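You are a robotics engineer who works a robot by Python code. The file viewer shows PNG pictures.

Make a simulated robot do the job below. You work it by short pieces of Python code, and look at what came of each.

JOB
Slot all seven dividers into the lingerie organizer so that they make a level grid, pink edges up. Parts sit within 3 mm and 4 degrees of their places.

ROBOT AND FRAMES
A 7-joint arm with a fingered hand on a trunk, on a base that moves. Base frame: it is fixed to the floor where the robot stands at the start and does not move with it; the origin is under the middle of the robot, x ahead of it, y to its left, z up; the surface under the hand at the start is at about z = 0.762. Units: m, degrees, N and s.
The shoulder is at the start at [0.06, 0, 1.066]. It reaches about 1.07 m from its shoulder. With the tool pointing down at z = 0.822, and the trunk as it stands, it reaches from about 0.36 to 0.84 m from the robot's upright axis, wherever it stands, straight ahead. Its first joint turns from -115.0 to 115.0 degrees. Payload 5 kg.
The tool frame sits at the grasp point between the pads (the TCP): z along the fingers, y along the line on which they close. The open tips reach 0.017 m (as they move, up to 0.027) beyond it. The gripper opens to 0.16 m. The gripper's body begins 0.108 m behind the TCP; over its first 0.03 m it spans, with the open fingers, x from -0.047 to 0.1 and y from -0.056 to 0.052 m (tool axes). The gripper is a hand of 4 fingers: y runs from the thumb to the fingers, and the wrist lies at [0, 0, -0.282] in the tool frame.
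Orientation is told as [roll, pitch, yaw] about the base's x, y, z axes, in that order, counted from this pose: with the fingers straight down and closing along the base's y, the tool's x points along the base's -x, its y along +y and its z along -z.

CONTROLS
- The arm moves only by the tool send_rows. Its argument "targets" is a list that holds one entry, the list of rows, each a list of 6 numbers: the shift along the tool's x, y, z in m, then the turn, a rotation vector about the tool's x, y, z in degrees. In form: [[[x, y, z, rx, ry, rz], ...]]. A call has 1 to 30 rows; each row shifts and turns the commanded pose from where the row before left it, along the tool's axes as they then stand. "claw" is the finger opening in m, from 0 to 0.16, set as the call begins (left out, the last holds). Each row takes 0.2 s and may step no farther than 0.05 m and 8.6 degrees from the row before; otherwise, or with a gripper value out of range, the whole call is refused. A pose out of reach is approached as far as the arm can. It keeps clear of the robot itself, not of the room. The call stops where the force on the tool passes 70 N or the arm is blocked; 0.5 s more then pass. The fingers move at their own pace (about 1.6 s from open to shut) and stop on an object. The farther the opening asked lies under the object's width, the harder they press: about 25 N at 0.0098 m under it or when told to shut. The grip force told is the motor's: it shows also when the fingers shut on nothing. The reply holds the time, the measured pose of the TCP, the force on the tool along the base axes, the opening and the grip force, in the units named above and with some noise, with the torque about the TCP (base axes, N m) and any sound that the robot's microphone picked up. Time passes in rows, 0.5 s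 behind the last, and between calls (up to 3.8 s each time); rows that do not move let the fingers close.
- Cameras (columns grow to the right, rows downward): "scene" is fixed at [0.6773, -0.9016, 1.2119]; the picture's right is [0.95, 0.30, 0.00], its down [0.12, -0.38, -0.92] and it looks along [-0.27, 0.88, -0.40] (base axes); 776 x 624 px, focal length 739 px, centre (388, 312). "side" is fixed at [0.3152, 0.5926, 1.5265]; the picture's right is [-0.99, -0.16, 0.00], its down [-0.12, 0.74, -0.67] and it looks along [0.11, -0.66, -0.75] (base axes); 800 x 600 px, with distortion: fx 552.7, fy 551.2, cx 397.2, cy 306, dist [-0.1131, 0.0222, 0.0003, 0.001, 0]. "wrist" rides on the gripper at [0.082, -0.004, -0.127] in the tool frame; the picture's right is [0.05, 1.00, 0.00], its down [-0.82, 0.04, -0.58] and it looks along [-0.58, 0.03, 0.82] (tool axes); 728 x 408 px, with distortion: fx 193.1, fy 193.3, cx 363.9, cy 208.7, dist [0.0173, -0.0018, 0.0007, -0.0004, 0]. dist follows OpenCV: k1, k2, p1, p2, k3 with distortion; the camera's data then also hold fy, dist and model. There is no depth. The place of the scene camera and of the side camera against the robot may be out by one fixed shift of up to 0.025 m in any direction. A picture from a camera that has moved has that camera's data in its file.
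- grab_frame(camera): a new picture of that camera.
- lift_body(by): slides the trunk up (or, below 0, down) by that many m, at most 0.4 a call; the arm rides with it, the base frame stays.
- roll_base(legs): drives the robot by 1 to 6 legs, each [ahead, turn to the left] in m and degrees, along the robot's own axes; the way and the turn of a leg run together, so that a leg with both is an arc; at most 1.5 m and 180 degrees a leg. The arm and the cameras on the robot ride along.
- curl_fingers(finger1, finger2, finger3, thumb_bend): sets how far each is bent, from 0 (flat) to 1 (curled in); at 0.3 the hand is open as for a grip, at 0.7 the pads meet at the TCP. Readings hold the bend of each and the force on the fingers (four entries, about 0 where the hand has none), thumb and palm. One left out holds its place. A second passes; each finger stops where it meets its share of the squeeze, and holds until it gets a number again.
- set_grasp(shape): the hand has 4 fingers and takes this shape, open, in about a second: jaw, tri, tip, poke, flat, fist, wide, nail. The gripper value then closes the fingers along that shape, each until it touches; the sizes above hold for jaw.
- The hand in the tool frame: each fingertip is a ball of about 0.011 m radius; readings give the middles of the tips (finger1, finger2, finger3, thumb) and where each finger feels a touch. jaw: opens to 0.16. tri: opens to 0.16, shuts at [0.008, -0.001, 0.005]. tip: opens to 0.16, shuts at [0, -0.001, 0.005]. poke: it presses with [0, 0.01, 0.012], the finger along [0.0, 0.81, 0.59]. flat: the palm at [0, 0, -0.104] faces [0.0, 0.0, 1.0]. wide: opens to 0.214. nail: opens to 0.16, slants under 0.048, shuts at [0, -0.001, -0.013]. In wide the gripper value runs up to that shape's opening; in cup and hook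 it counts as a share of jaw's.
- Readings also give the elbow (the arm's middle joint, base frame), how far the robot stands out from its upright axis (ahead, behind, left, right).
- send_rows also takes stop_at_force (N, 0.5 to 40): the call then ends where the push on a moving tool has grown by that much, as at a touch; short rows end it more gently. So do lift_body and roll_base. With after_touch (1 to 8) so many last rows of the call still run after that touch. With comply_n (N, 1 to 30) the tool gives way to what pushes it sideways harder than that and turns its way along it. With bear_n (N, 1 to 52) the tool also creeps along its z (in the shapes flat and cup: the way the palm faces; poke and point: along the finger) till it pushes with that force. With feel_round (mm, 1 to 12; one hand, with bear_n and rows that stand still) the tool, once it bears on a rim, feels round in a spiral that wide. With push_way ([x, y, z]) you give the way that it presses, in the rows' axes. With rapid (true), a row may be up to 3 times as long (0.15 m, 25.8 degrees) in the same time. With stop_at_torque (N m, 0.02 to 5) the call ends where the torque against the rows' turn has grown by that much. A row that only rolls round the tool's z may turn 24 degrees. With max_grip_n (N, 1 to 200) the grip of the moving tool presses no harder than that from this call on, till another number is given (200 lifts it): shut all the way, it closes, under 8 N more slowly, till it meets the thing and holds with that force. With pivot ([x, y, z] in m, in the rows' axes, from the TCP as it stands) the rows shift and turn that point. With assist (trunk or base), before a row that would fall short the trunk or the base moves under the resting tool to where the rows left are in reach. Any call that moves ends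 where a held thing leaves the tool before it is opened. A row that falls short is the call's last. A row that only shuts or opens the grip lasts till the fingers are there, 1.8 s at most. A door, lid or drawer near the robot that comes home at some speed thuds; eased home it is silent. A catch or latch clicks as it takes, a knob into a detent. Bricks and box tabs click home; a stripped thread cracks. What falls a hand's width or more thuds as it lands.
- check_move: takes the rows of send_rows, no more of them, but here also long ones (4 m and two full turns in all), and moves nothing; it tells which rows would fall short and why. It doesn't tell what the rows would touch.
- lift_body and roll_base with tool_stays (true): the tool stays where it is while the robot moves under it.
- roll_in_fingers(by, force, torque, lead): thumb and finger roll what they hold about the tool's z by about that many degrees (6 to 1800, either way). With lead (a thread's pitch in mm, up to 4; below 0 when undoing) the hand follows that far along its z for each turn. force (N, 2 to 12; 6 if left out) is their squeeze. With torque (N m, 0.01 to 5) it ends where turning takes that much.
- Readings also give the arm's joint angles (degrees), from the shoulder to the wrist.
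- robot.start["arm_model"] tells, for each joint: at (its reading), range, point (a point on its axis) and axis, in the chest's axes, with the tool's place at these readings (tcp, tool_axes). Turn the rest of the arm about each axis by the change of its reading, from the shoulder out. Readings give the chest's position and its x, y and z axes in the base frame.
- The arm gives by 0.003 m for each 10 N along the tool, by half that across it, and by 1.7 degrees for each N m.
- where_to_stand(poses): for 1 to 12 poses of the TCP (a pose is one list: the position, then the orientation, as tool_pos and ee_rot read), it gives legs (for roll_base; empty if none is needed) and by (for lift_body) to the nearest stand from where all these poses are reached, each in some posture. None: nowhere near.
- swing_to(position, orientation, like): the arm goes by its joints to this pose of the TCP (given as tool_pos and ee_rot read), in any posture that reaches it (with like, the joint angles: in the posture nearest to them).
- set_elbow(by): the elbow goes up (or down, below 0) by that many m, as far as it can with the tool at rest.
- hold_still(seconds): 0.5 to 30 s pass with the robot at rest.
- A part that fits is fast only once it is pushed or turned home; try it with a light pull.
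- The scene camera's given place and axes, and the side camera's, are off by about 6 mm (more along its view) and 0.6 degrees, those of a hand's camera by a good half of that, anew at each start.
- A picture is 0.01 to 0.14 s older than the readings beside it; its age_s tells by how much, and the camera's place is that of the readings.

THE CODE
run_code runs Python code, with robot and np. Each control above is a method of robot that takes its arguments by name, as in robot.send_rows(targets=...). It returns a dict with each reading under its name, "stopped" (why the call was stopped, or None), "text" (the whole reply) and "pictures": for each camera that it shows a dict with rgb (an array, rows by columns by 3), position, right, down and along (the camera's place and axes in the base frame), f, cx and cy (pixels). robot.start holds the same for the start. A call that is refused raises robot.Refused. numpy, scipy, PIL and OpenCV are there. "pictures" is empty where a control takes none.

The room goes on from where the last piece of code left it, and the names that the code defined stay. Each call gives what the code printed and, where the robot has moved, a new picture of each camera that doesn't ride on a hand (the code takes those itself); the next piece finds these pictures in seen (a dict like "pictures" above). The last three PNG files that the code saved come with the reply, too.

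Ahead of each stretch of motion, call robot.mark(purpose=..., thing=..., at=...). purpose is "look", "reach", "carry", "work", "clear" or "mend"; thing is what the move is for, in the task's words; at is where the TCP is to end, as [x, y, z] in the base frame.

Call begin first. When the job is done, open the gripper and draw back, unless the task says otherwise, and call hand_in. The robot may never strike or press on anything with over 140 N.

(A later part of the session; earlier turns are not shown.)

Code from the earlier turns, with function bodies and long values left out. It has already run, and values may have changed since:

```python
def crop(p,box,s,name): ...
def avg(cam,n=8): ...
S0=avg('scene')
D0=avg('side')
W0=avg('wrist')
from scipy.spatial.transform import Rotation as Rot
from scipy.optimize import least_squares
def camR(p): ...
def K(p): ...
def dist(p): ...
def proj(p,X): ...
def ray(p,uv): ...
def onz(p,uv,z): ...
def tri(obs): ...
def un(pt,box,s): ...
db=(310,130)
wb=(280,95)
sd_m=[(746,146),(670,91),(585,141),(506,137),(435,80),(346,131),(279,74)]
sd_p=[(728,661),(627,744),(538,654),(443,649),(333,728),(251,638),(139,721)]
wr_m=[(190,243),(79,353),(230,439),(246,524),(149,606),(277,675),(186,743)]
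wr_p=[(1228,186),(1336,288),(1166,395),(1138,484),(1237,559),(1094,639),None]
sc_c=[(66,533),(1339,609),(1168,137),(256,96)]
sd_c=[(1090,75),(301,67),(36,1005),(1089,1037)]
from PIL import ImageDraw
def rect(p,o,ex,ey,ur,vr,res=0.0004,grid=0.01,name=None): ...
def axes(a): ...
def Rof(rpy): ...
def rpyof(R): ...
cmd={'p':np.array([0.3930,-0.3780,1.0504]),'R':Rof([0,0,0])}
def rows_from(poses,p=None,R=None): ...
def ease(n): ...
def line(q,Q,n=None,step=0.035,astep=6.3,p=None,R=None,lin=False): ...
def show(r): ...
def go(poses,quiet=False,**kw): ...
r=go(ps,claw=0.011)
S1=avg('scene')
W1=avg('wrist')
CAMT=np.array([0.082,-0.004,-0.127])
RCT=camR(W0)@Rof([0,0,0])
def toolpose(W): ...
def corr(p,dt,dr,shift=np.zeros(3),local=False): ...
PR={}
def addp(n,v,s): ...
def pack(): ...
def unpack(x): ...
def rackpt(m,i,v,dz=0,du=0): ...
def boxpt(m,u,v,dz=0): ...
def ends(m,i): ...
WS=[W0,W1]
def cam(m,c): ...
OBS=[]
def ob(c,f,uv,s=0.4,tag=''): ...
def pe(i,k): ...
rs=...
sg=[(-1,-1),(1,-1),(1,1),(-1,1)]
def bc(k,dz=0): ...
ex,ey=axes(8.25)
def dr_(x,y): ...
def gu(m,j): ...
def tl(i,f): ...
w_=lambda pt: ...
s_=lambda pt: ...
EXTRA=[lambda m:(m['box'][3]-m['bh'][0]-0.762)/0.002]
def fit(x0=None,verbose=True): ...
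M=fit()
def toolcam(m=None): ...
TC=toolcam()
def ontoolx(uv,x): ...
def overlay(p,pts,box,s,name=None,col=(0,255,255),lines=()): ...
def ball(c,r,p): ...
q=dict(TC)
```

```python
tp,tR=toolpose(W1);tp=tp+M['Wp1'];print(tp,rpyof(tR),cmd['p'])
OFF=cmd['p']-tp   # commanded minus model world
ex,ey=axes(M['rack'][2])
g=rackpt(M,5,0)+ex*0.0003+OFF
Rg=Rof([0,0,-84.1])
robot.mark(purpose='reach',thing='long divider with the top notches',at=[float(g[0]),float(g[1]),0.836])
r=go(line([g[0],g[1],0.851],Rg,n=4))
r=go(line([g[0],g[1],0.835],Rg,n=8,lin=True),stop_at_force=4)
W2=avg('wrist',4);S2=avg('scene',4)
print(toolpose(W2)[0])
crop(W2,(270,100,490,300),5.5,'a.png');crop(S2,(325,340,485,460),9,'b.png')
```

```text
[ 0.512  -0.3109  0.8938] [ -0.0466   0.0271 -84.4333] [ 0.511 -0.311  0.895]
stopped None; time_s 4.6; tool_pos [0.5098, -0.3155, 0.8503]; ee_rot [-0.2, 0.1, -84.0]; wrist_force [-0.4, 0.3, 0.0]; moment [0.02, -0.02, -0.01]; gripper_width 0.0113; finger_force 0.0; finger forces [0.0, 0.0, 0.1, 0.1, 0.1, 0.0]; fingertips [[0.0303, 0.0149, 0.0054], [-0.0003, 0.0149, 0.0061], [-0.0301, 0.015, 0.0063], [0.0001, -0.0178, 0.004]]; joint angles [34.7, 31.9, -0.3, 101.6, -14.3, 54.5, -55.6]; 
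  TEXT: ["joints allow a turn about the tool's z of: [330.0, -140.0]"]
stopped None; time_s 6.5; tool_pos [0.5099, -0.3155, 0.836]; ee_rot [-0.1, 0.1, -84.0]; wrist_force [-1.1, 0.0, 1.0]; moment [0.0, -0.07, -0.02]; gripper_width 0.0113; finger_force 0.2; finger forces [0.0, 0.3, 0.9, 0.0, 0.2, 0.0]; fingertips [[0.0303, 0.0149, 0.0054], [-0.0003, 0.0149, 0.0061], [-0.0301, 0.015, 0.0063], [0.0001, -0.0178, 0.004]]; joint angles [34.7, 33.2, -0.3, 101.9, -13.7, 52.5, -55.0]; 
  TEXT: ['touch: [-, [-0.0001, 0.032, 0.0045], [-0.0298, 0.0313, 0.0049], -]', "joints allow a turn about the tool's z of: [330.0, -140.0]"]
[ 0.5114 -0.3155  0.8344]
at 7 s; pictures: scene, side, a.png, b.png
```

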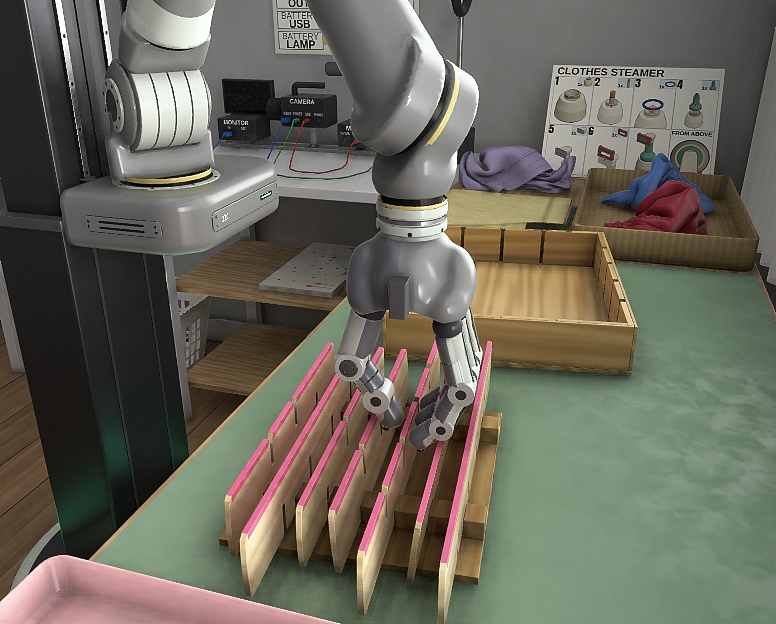

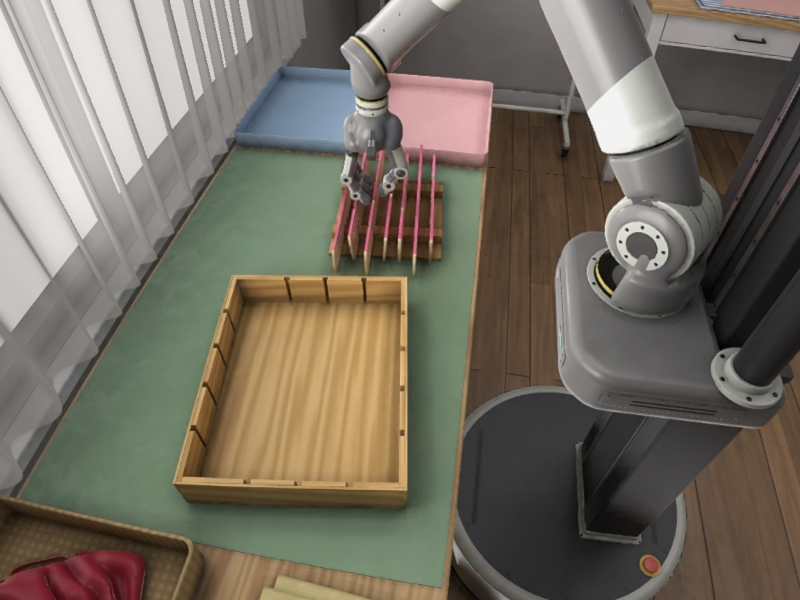

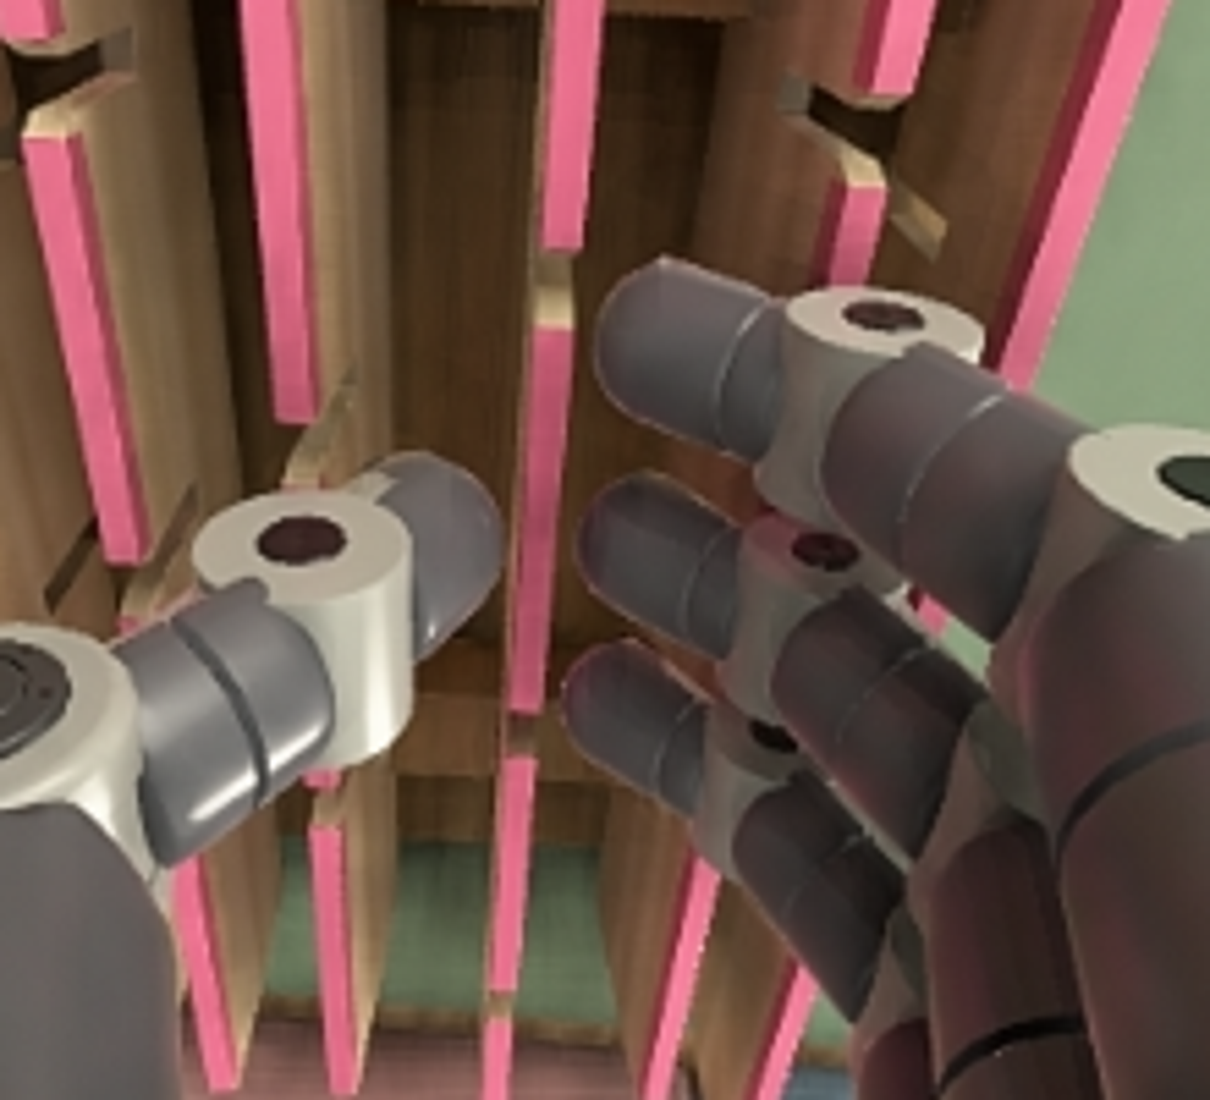

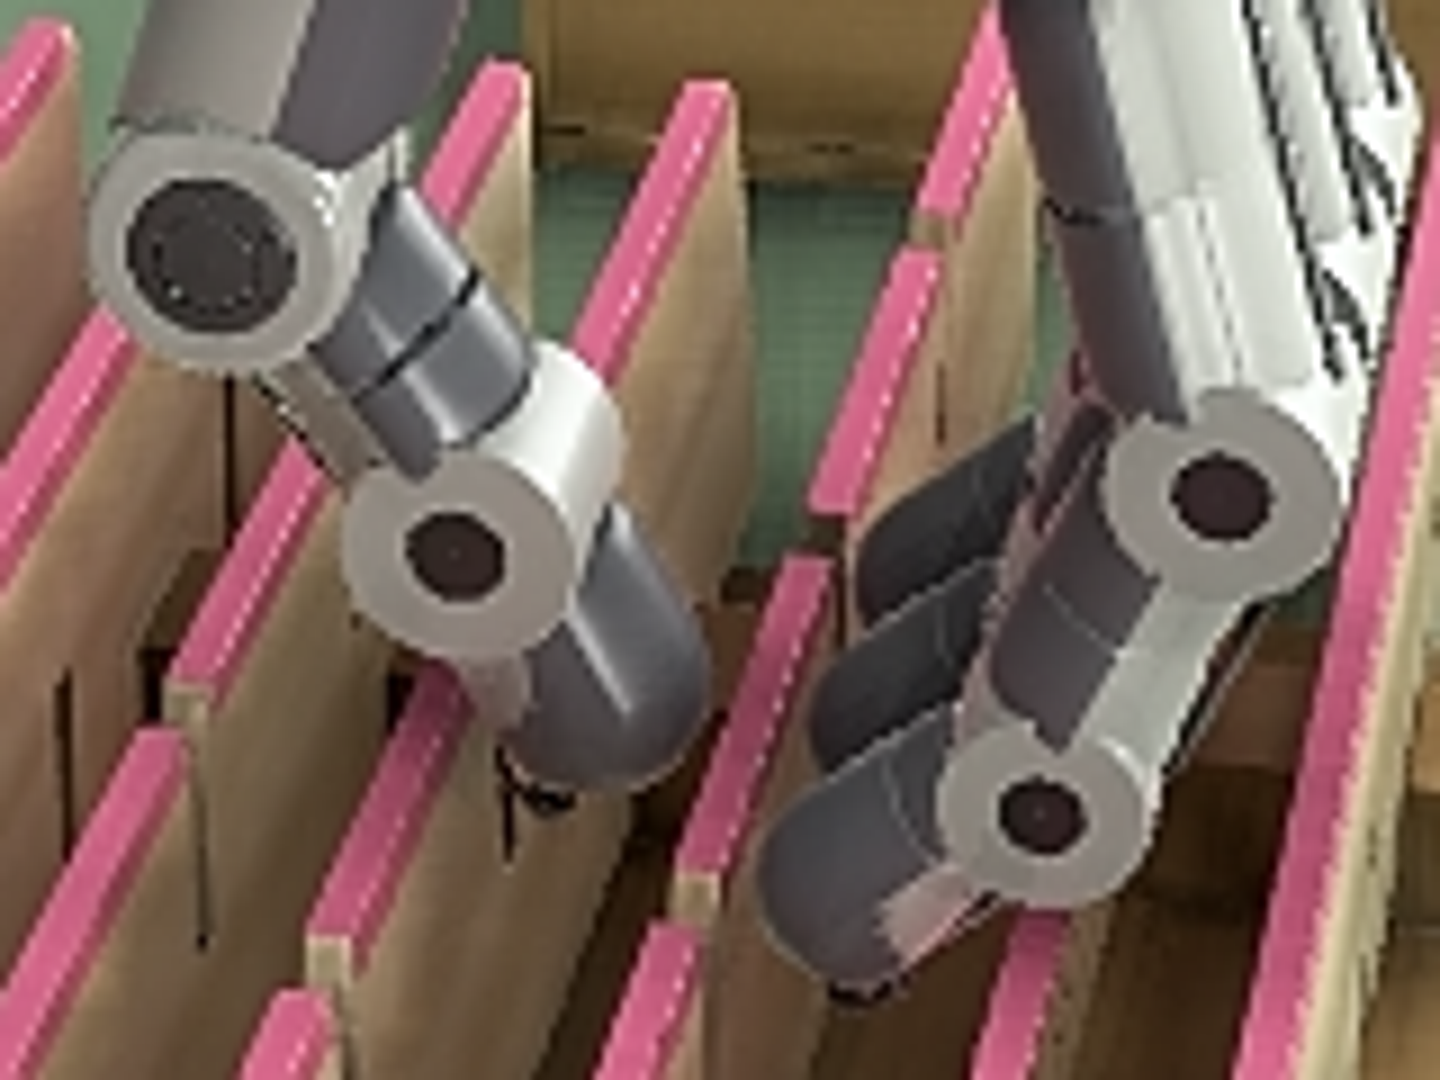

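```python
g2=cmd['p']-ex*0.0006+np.array([0,0,-0.003])
r=go([(cmd['p'],Rg)]+line(g2,Rg,n=3,lin=True),claw=0.007,stop_at_force=4)
r=go([(cmd['p'],Rg)]*2,claw=0.0,max_grip_n=18)
W3=avg('wrist',4);S3=avg('scene',4)
crop(W3,(270,100,490,300),5.5,'a.png');crop(S3,(325,340,485,460),9,'b.png')
```

```text
stopped None; time_s 8.1; tool_pos [0.5106, -0.3158, 0.8318]; ee_rot [-0.1, 0.0, -83.9]; wrist_force [-0.5, 0.6, 1.2]; moment [-0.04, -0.04, 0.0]; gripper_width 0.0052; finger_force 1.1; finger forces [0.3, 0.9, 1.4, 0.0, 0.8, 0.1]; fingertips [[0.0302, 0.0135, 0.006], [0.0002, 0.0131, 0.0057], [-0.0299, 0.0125, 0.0057], [0.0006, -0.014, 0.003]]; joint angles [34.8, 33.4, -0.3, 102.1, -13.5, 51.9, -54.9]; 
  TEXT: ['touch: [[0.03, 0.0153, 0.0049], [0.0008, 0.024, 0.0044], [-0.0294, 0.025, 0.0037], [0.0007, -0.0017, 0.0035]]', "joints allow a turn about the tool's z of: [330.0, -140.0]"]
stopped None; time_s 8.9; tool_pos [0.5102, -0.3162, 0.8319]; ee_rot [-0.1, 0.1, -84.0]; wrist_force [0.1, 0.1, 1.1]; moment [0.01, -0.06, 0.01]; gripper_width 0.0025; finger_force 17.6; finger forces [5.3, 5.3, 5.0, 0.0, 15.0, 0.0]; fingertips [[0.0298, 0.0118, 0.0061], [-0.0001, 0.0109, 0.006], [-0.0306, 0.0103, 0.0059], [-0.0004, -0.012, 0.002]]; joint angles [34.9, 33.5, -0.3, 102.0, -13.5, 51.9, -54.9]; 
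  TEXT: ['mean force: [0.01, -0.15, 1.59]', 'touch: [[0.0303, 0.0023, 0.0061], [0.0005, 0.0025, 0.0063], [-0.0293, 0.0035, 0.0058], [0.0001, -0.0021, 0.0032]]', "joints allow a turn about the tool's z of: [330.0, -140.0]"]
at 9 s; pictures: scene, side, a.png, b.png
```

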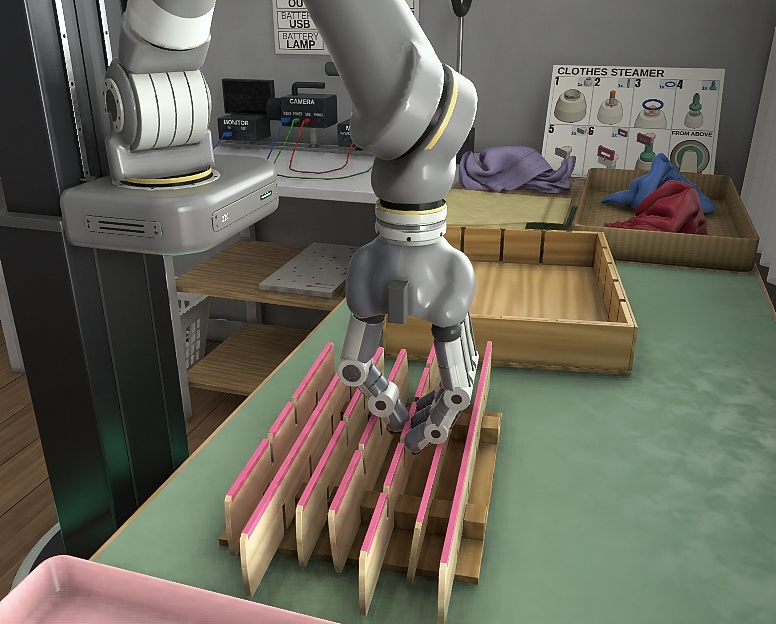

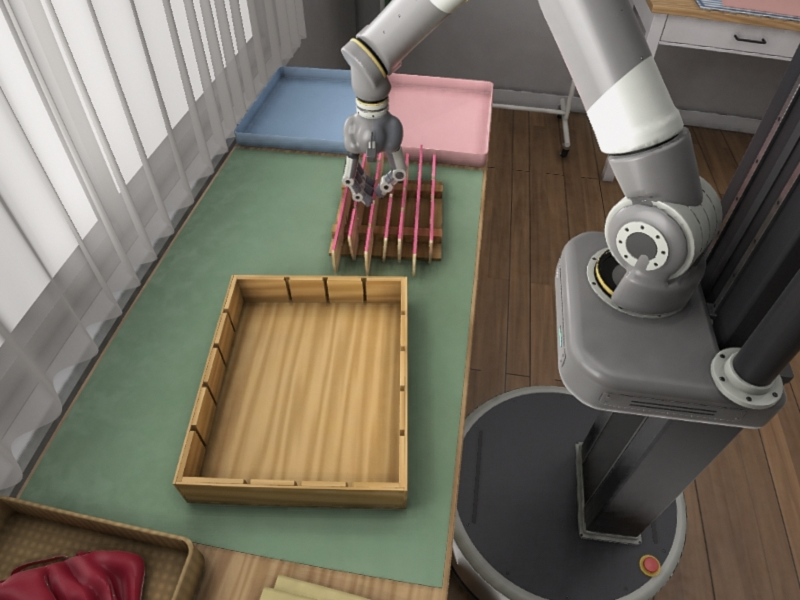

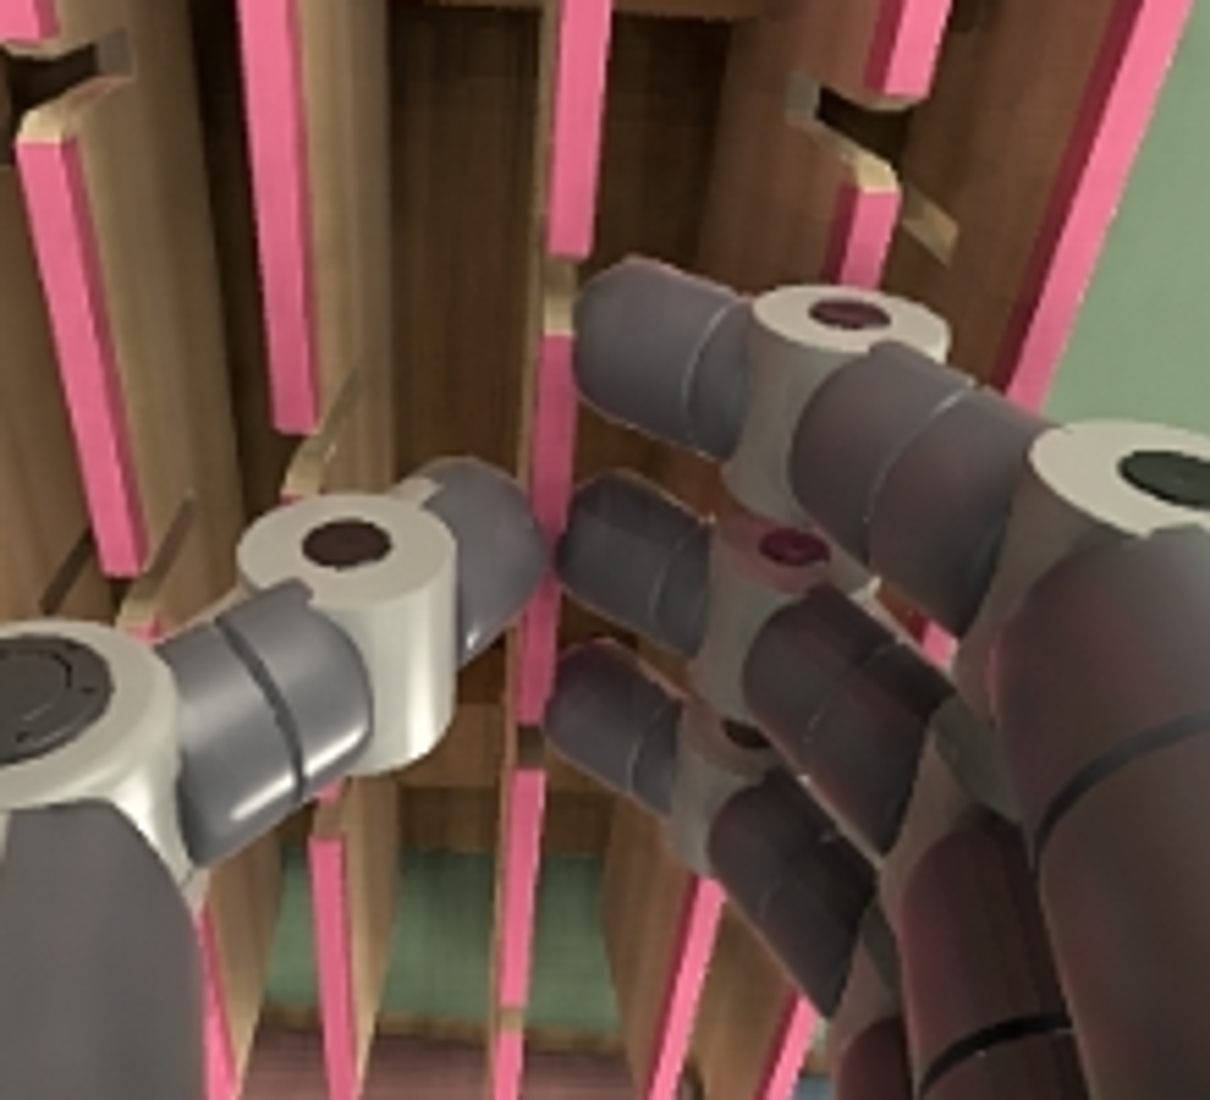

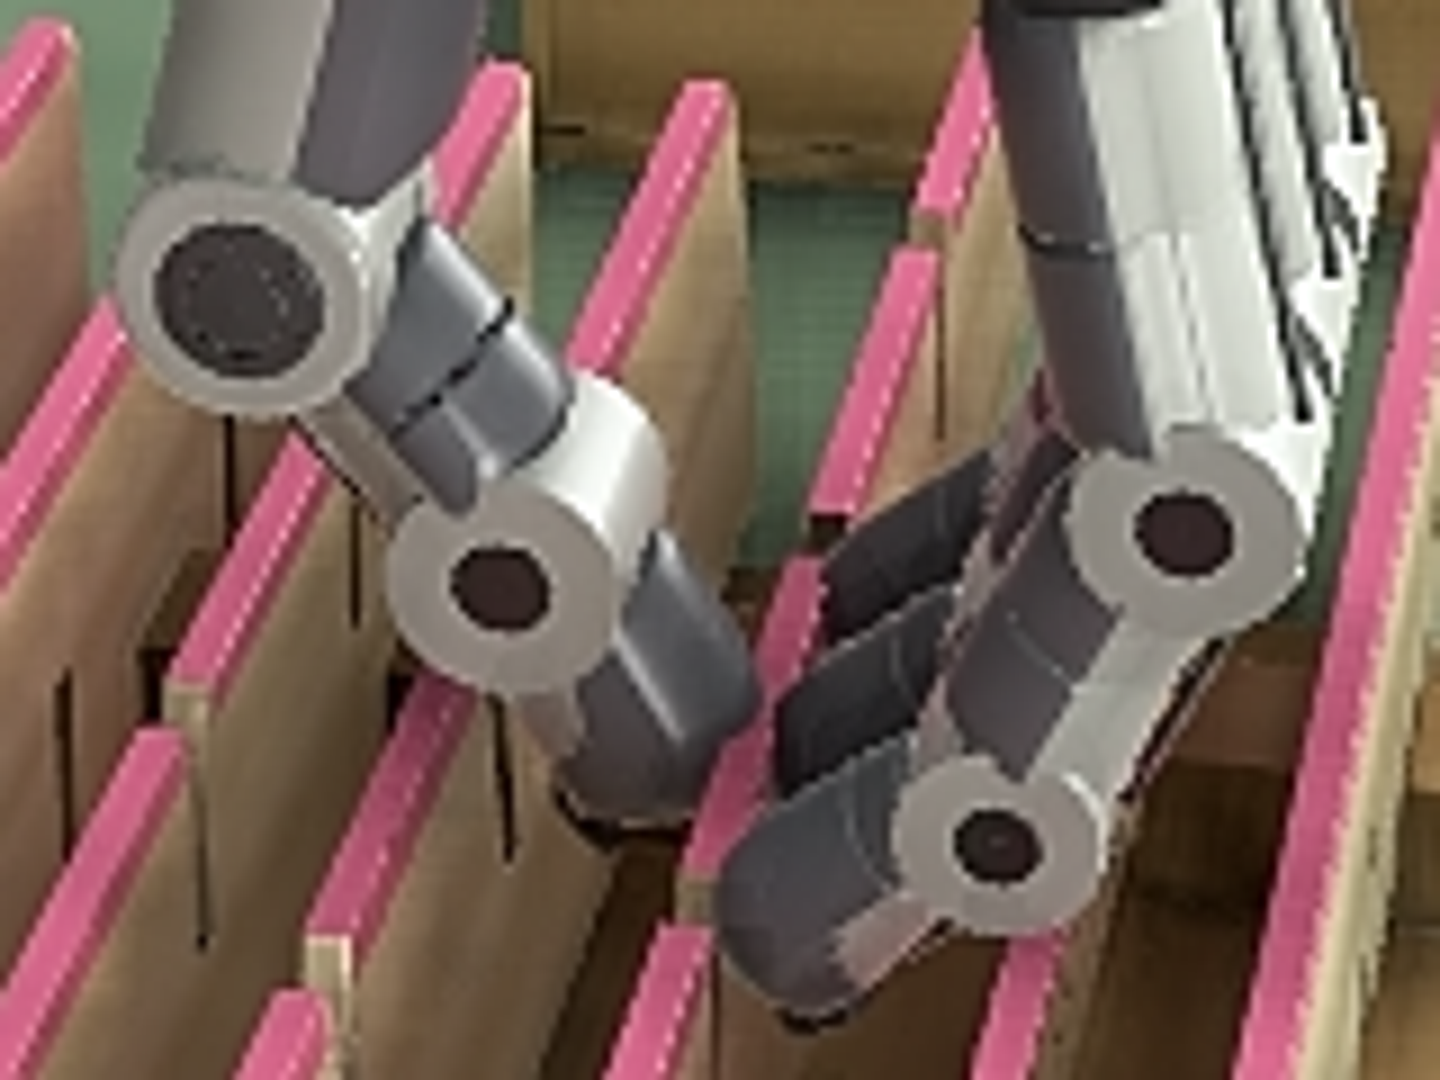

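```python
robot.mark(purpose='carry',thing='long divider with the top notches',at=[0.452,0.127,0.835])
r=go(line(cmd['p']+[0,0,0.014],Rg,n=4))
W4=avg('wrist',4);S4=avg('scene',4)
crop(W4,(270,0,490,330),3.5,'a.png');crop(S4,(310,320,510,624),4,'b.png')
```

```text
stopped None; time_s 10.0; tool_pos [0.5113, -0.3157, 0.8448]; ee_rot [-0.1, 0.0, -84.0]; wrist_force [-0.4, -0.1, -0.7]; moment [-0.01, -0.06, -0.01]; gripper_width 0.0023; finger_force 18.5; finger forces [5.2, 5.0, 5.0, 0.0, 14.7, 0.0]; fingertips [[0.0298, 0.0118, 0.0061], [-0.0001, 0.0109, 0.006], [-0.0306, 0.0103, 0.0059], [-0.0004, -0.012, 0.002]]; joint angles [34.8, 32.3, -0.3, 101.7, -14.1, 53.8, -55.5]; 
  TEXT: ['touch: [[0.0298, 0.0035, 0.0063], [0.0001, 0.0028, 0.0061], [-0.0294, 0.0017, 0.0058], [0.0003, -0.0021, 0.0033]]', "joints allow a turn about the tool's z of: [330.0, -140.0]"]
at 10 s; pictures: scene, side, a.png, b.png
```

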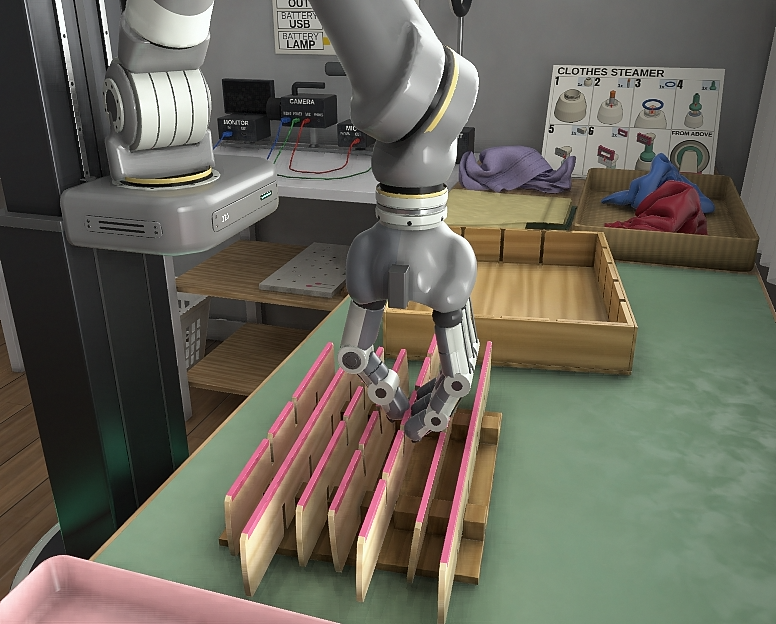

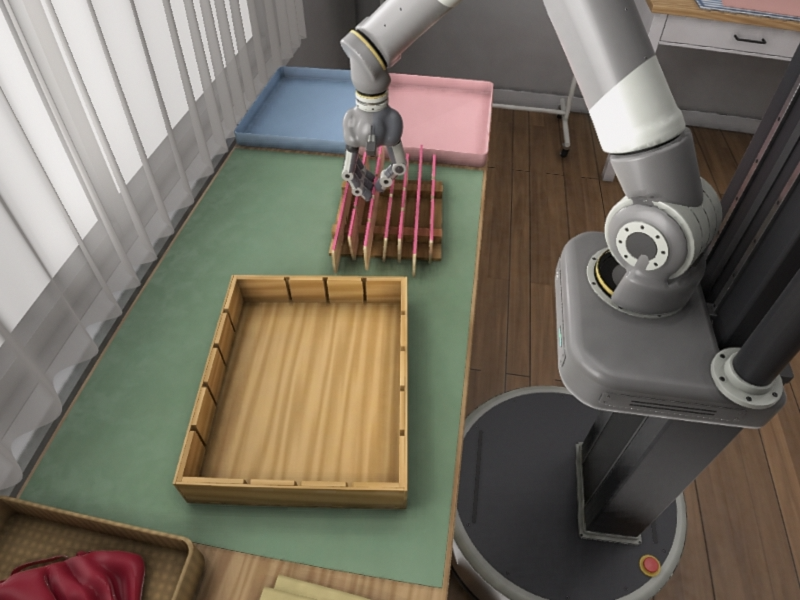

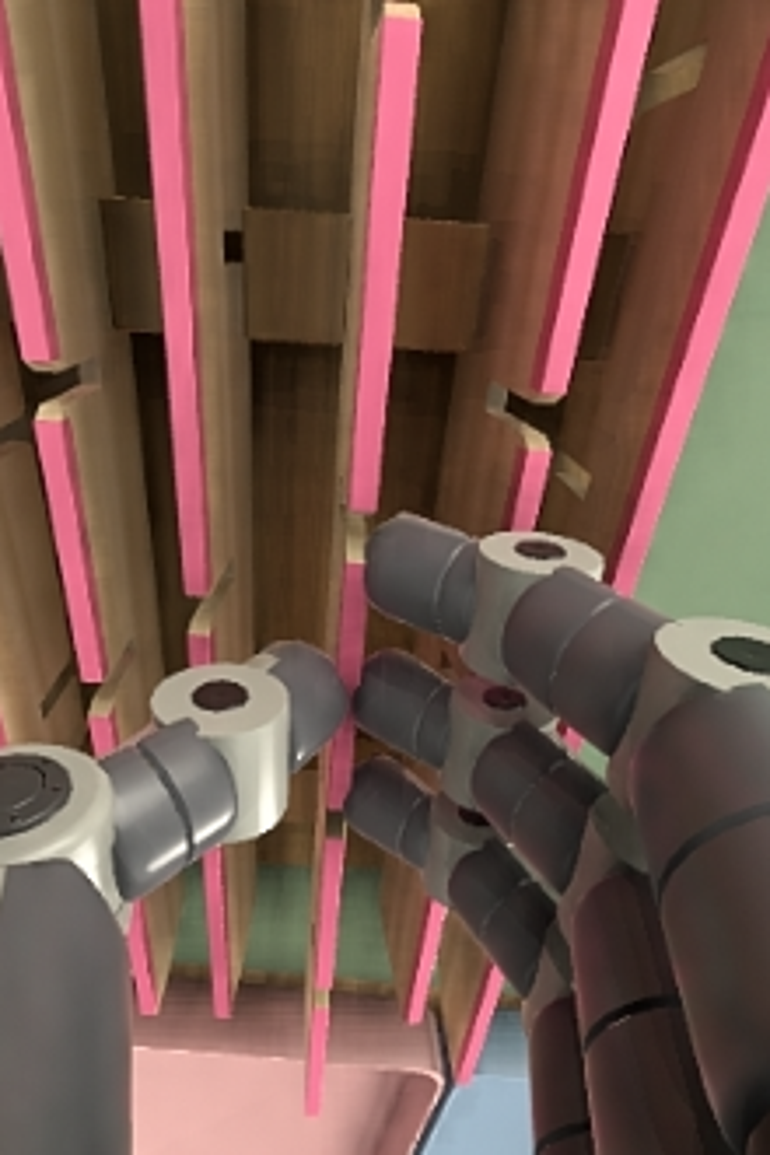

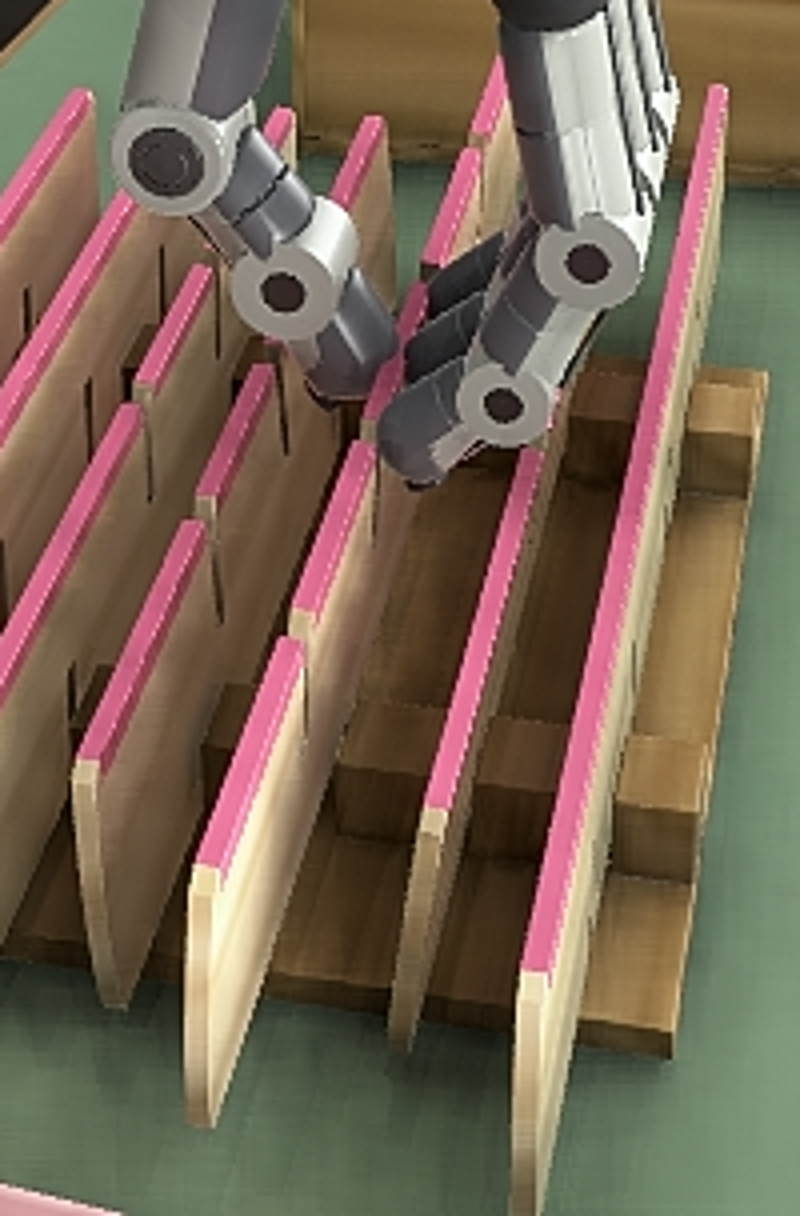

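```python
def spline(way,Q,n,R=None,rot=(0.0,1.0)):
    # rounded polyline through way points (Chaikin), eased speed
    R=cmd['R'] if R is None else R
    P=np.array([cmd['p']]+[np.array(w,float) for w in way])
    pts=[P[0]]
    for i in range(1,len(P)-1):
        a,b,c=P[i-1],P[i],P[i+1]; d=min(0.03,np.linalg.norm(a-b)*0.45,np.linalg.norm(c-b)*0.45)
        p0=b+(a-b)/np.linalg.norm(a-b)*d;p1=b+(c-b)/np.linalg.norm(c-b)*d
        pts+=[(1-t)**2*p0+2*t*(1-t)*b+t*t*p1 for t in np.linspace(0,1,8)]
    pts=np.array(pts+[P[-1]]);s=np.r_[0,np.cumsum(np.linalg.norm(np.diff(pts,axis=0),axis=1))]
    t=np.arange(1,n+1)/n;e=0.25*t+0.75*(1-np.cos(np.pi*t))/2
    rv=Rot.from_matrix(Q@R.T).as_rotvec();out=[]
    for ti,ei in zip(t,e):
        p=np.array([np.interp(ei*s[-1],s,pts[:,k]) for k in range(3)])
        u=np.clip((ti-rot[0])/(rot[1]-rot[0]),0,1);u=0.6*u+0.4*(1-np.cos(np.pi*u))/2
        out.append((p,Rot.from_rotvec(rv*u).as_matrix()@R))
    return out
t5=boxpt(M,gu(M,0),0)+OFF
Q=Rof([0,0,M['box'][2]-90])
p0=cmd['p'].copy()
ps=spline([[p0[0],p0[1],0.922],[t5[0],t5[1]-0.03,0.922],[t5[0],t5[1],0.906]],Q,22,rot=(0.3,0.95))
print(np.array([p for p,_ in ps])[:10])
print(robot.check_move(targets=[rows_from(ps)])['text'][:60])
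r=go(ps)
W5=avg('wrist',6);S5=avg('scene',6);D5=avg('side',6)
crop(W5,(240,0,520,330),3.6,'a.png');crop(S5,(380,190,540,360),7,'b.png');crop(D5,(310,230,420,510),4.5,'c.png')
```

```text
[[ 0.51   -0.3154  0.8538]
 [ 0.51   -0.3154  0.8655]
 [ 0.51   -0.3154  0.881 ]
 [ 0.5099 -0.3148  0.9   ]
 [ 0.5083 -0.3031  0.9179]
 [ 0.5048 -0.2788  0.922 ]
 [ 0.5008 -0.2512  0.922 ]
 [ 0.4966 -0.2215  0.922 ]
 [ 0.4921 -0.1902  0.922 ]
 [ 0.4874 -0.1578  0.922 ]]
every row is in reach
fingertips at the last pose, as now be
stopped stopped in row 21: the held thing left the tool; the commanded pose is now the measured one; time_s 14.5; tool_pos [0.4506, 0.0931, 0.9205]; ee_rot [-0.2, 0.0, -81.5]; wrist_force [-0.1, 0.8, -0.5]; moment [-0.05, 0.01, 0.0]; gripper_width 0.0001; finger_force 17.7; finger forces [0.0, 0.0, 0.0, 0.0, 0.0, 0.0]; fingertips [[0.03, 0.0013, 0.0029], [-0.0011, 0.012, 0.005], [-0.03, 0.0023, 0.0029], [0.0, -0.0055, 0.0018]]; joint angles [0.8, 7.9, 14.9, 125.8, -17.2, 54.6, -7.1]; 
  TEXT: ["joints allow a turn about the tool's z of: [180.0, -170.0]", 'stopped in row 21: the held thing left the tool; the commanded pose is now the measured one']
at 14 s; pictures: scene, side, a.png, b.png, c.png
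```

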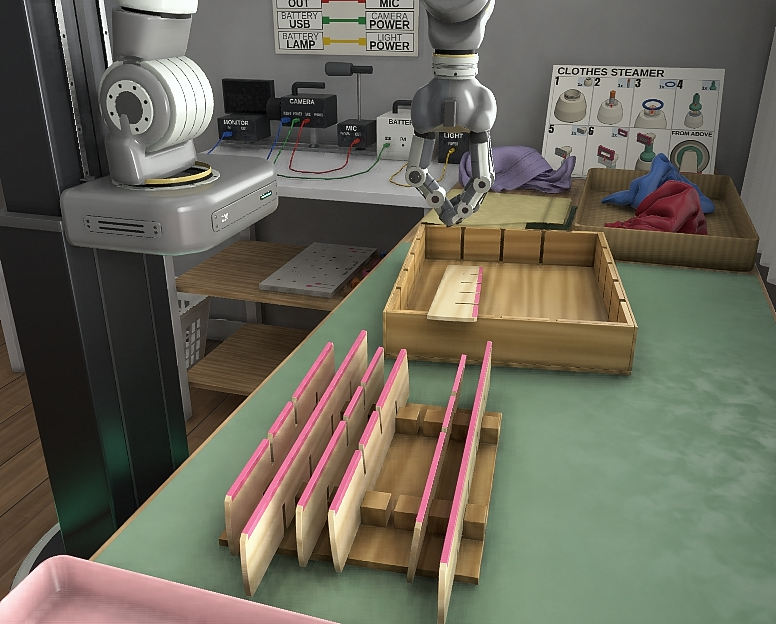

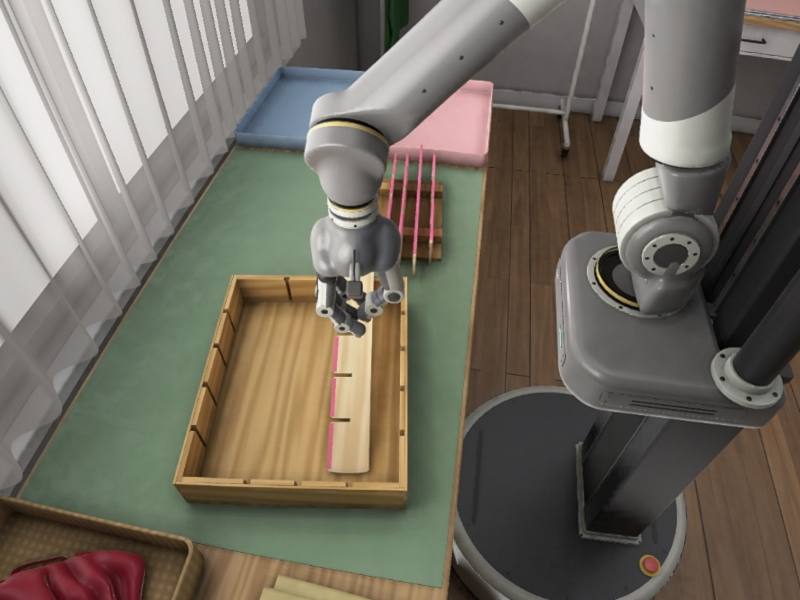

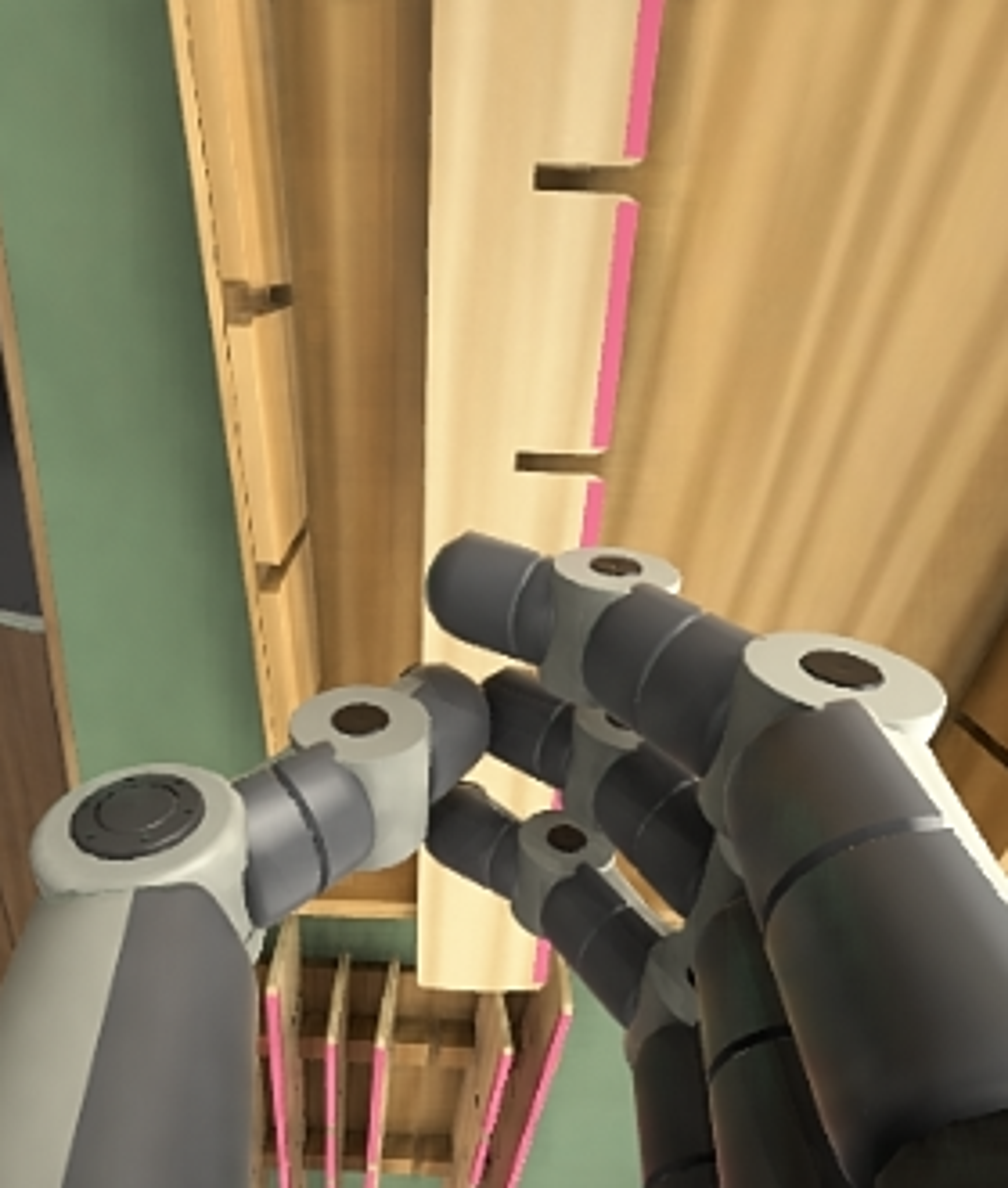

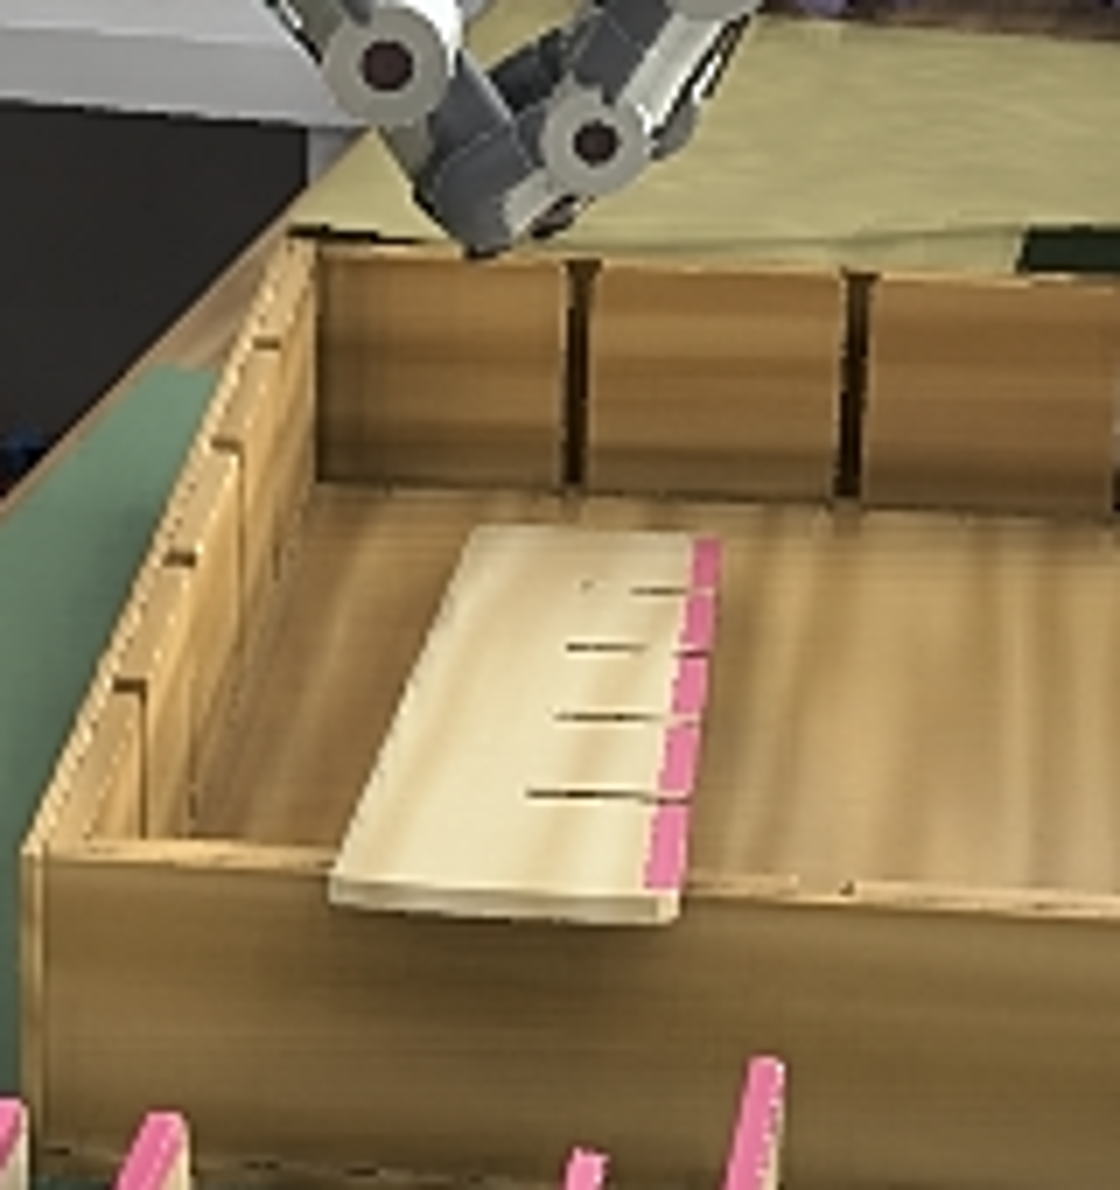

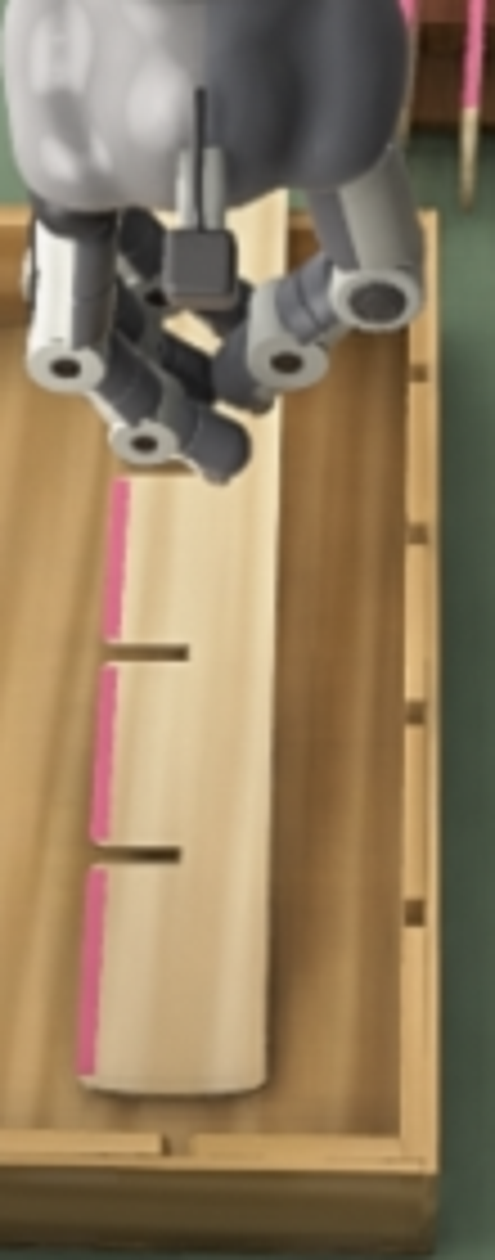

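```python
crop(W5,(280,0,470,170),7,'a.png');crop(W5,(280,220,480,340),7,'b.png');crop(D5,(320,330,420,500),7,'c.png')
print(toolpose(W5)[0],rpyof(toolpose(W5)[1]),cmd['p'])
```

```text
[0.452  0.093  0.9201] [ -0.1733  -0.0304 -81.4829] [0.4506 0.0931 0.9205]
at 14 s; pictures: a.png, b.png, c.png
```

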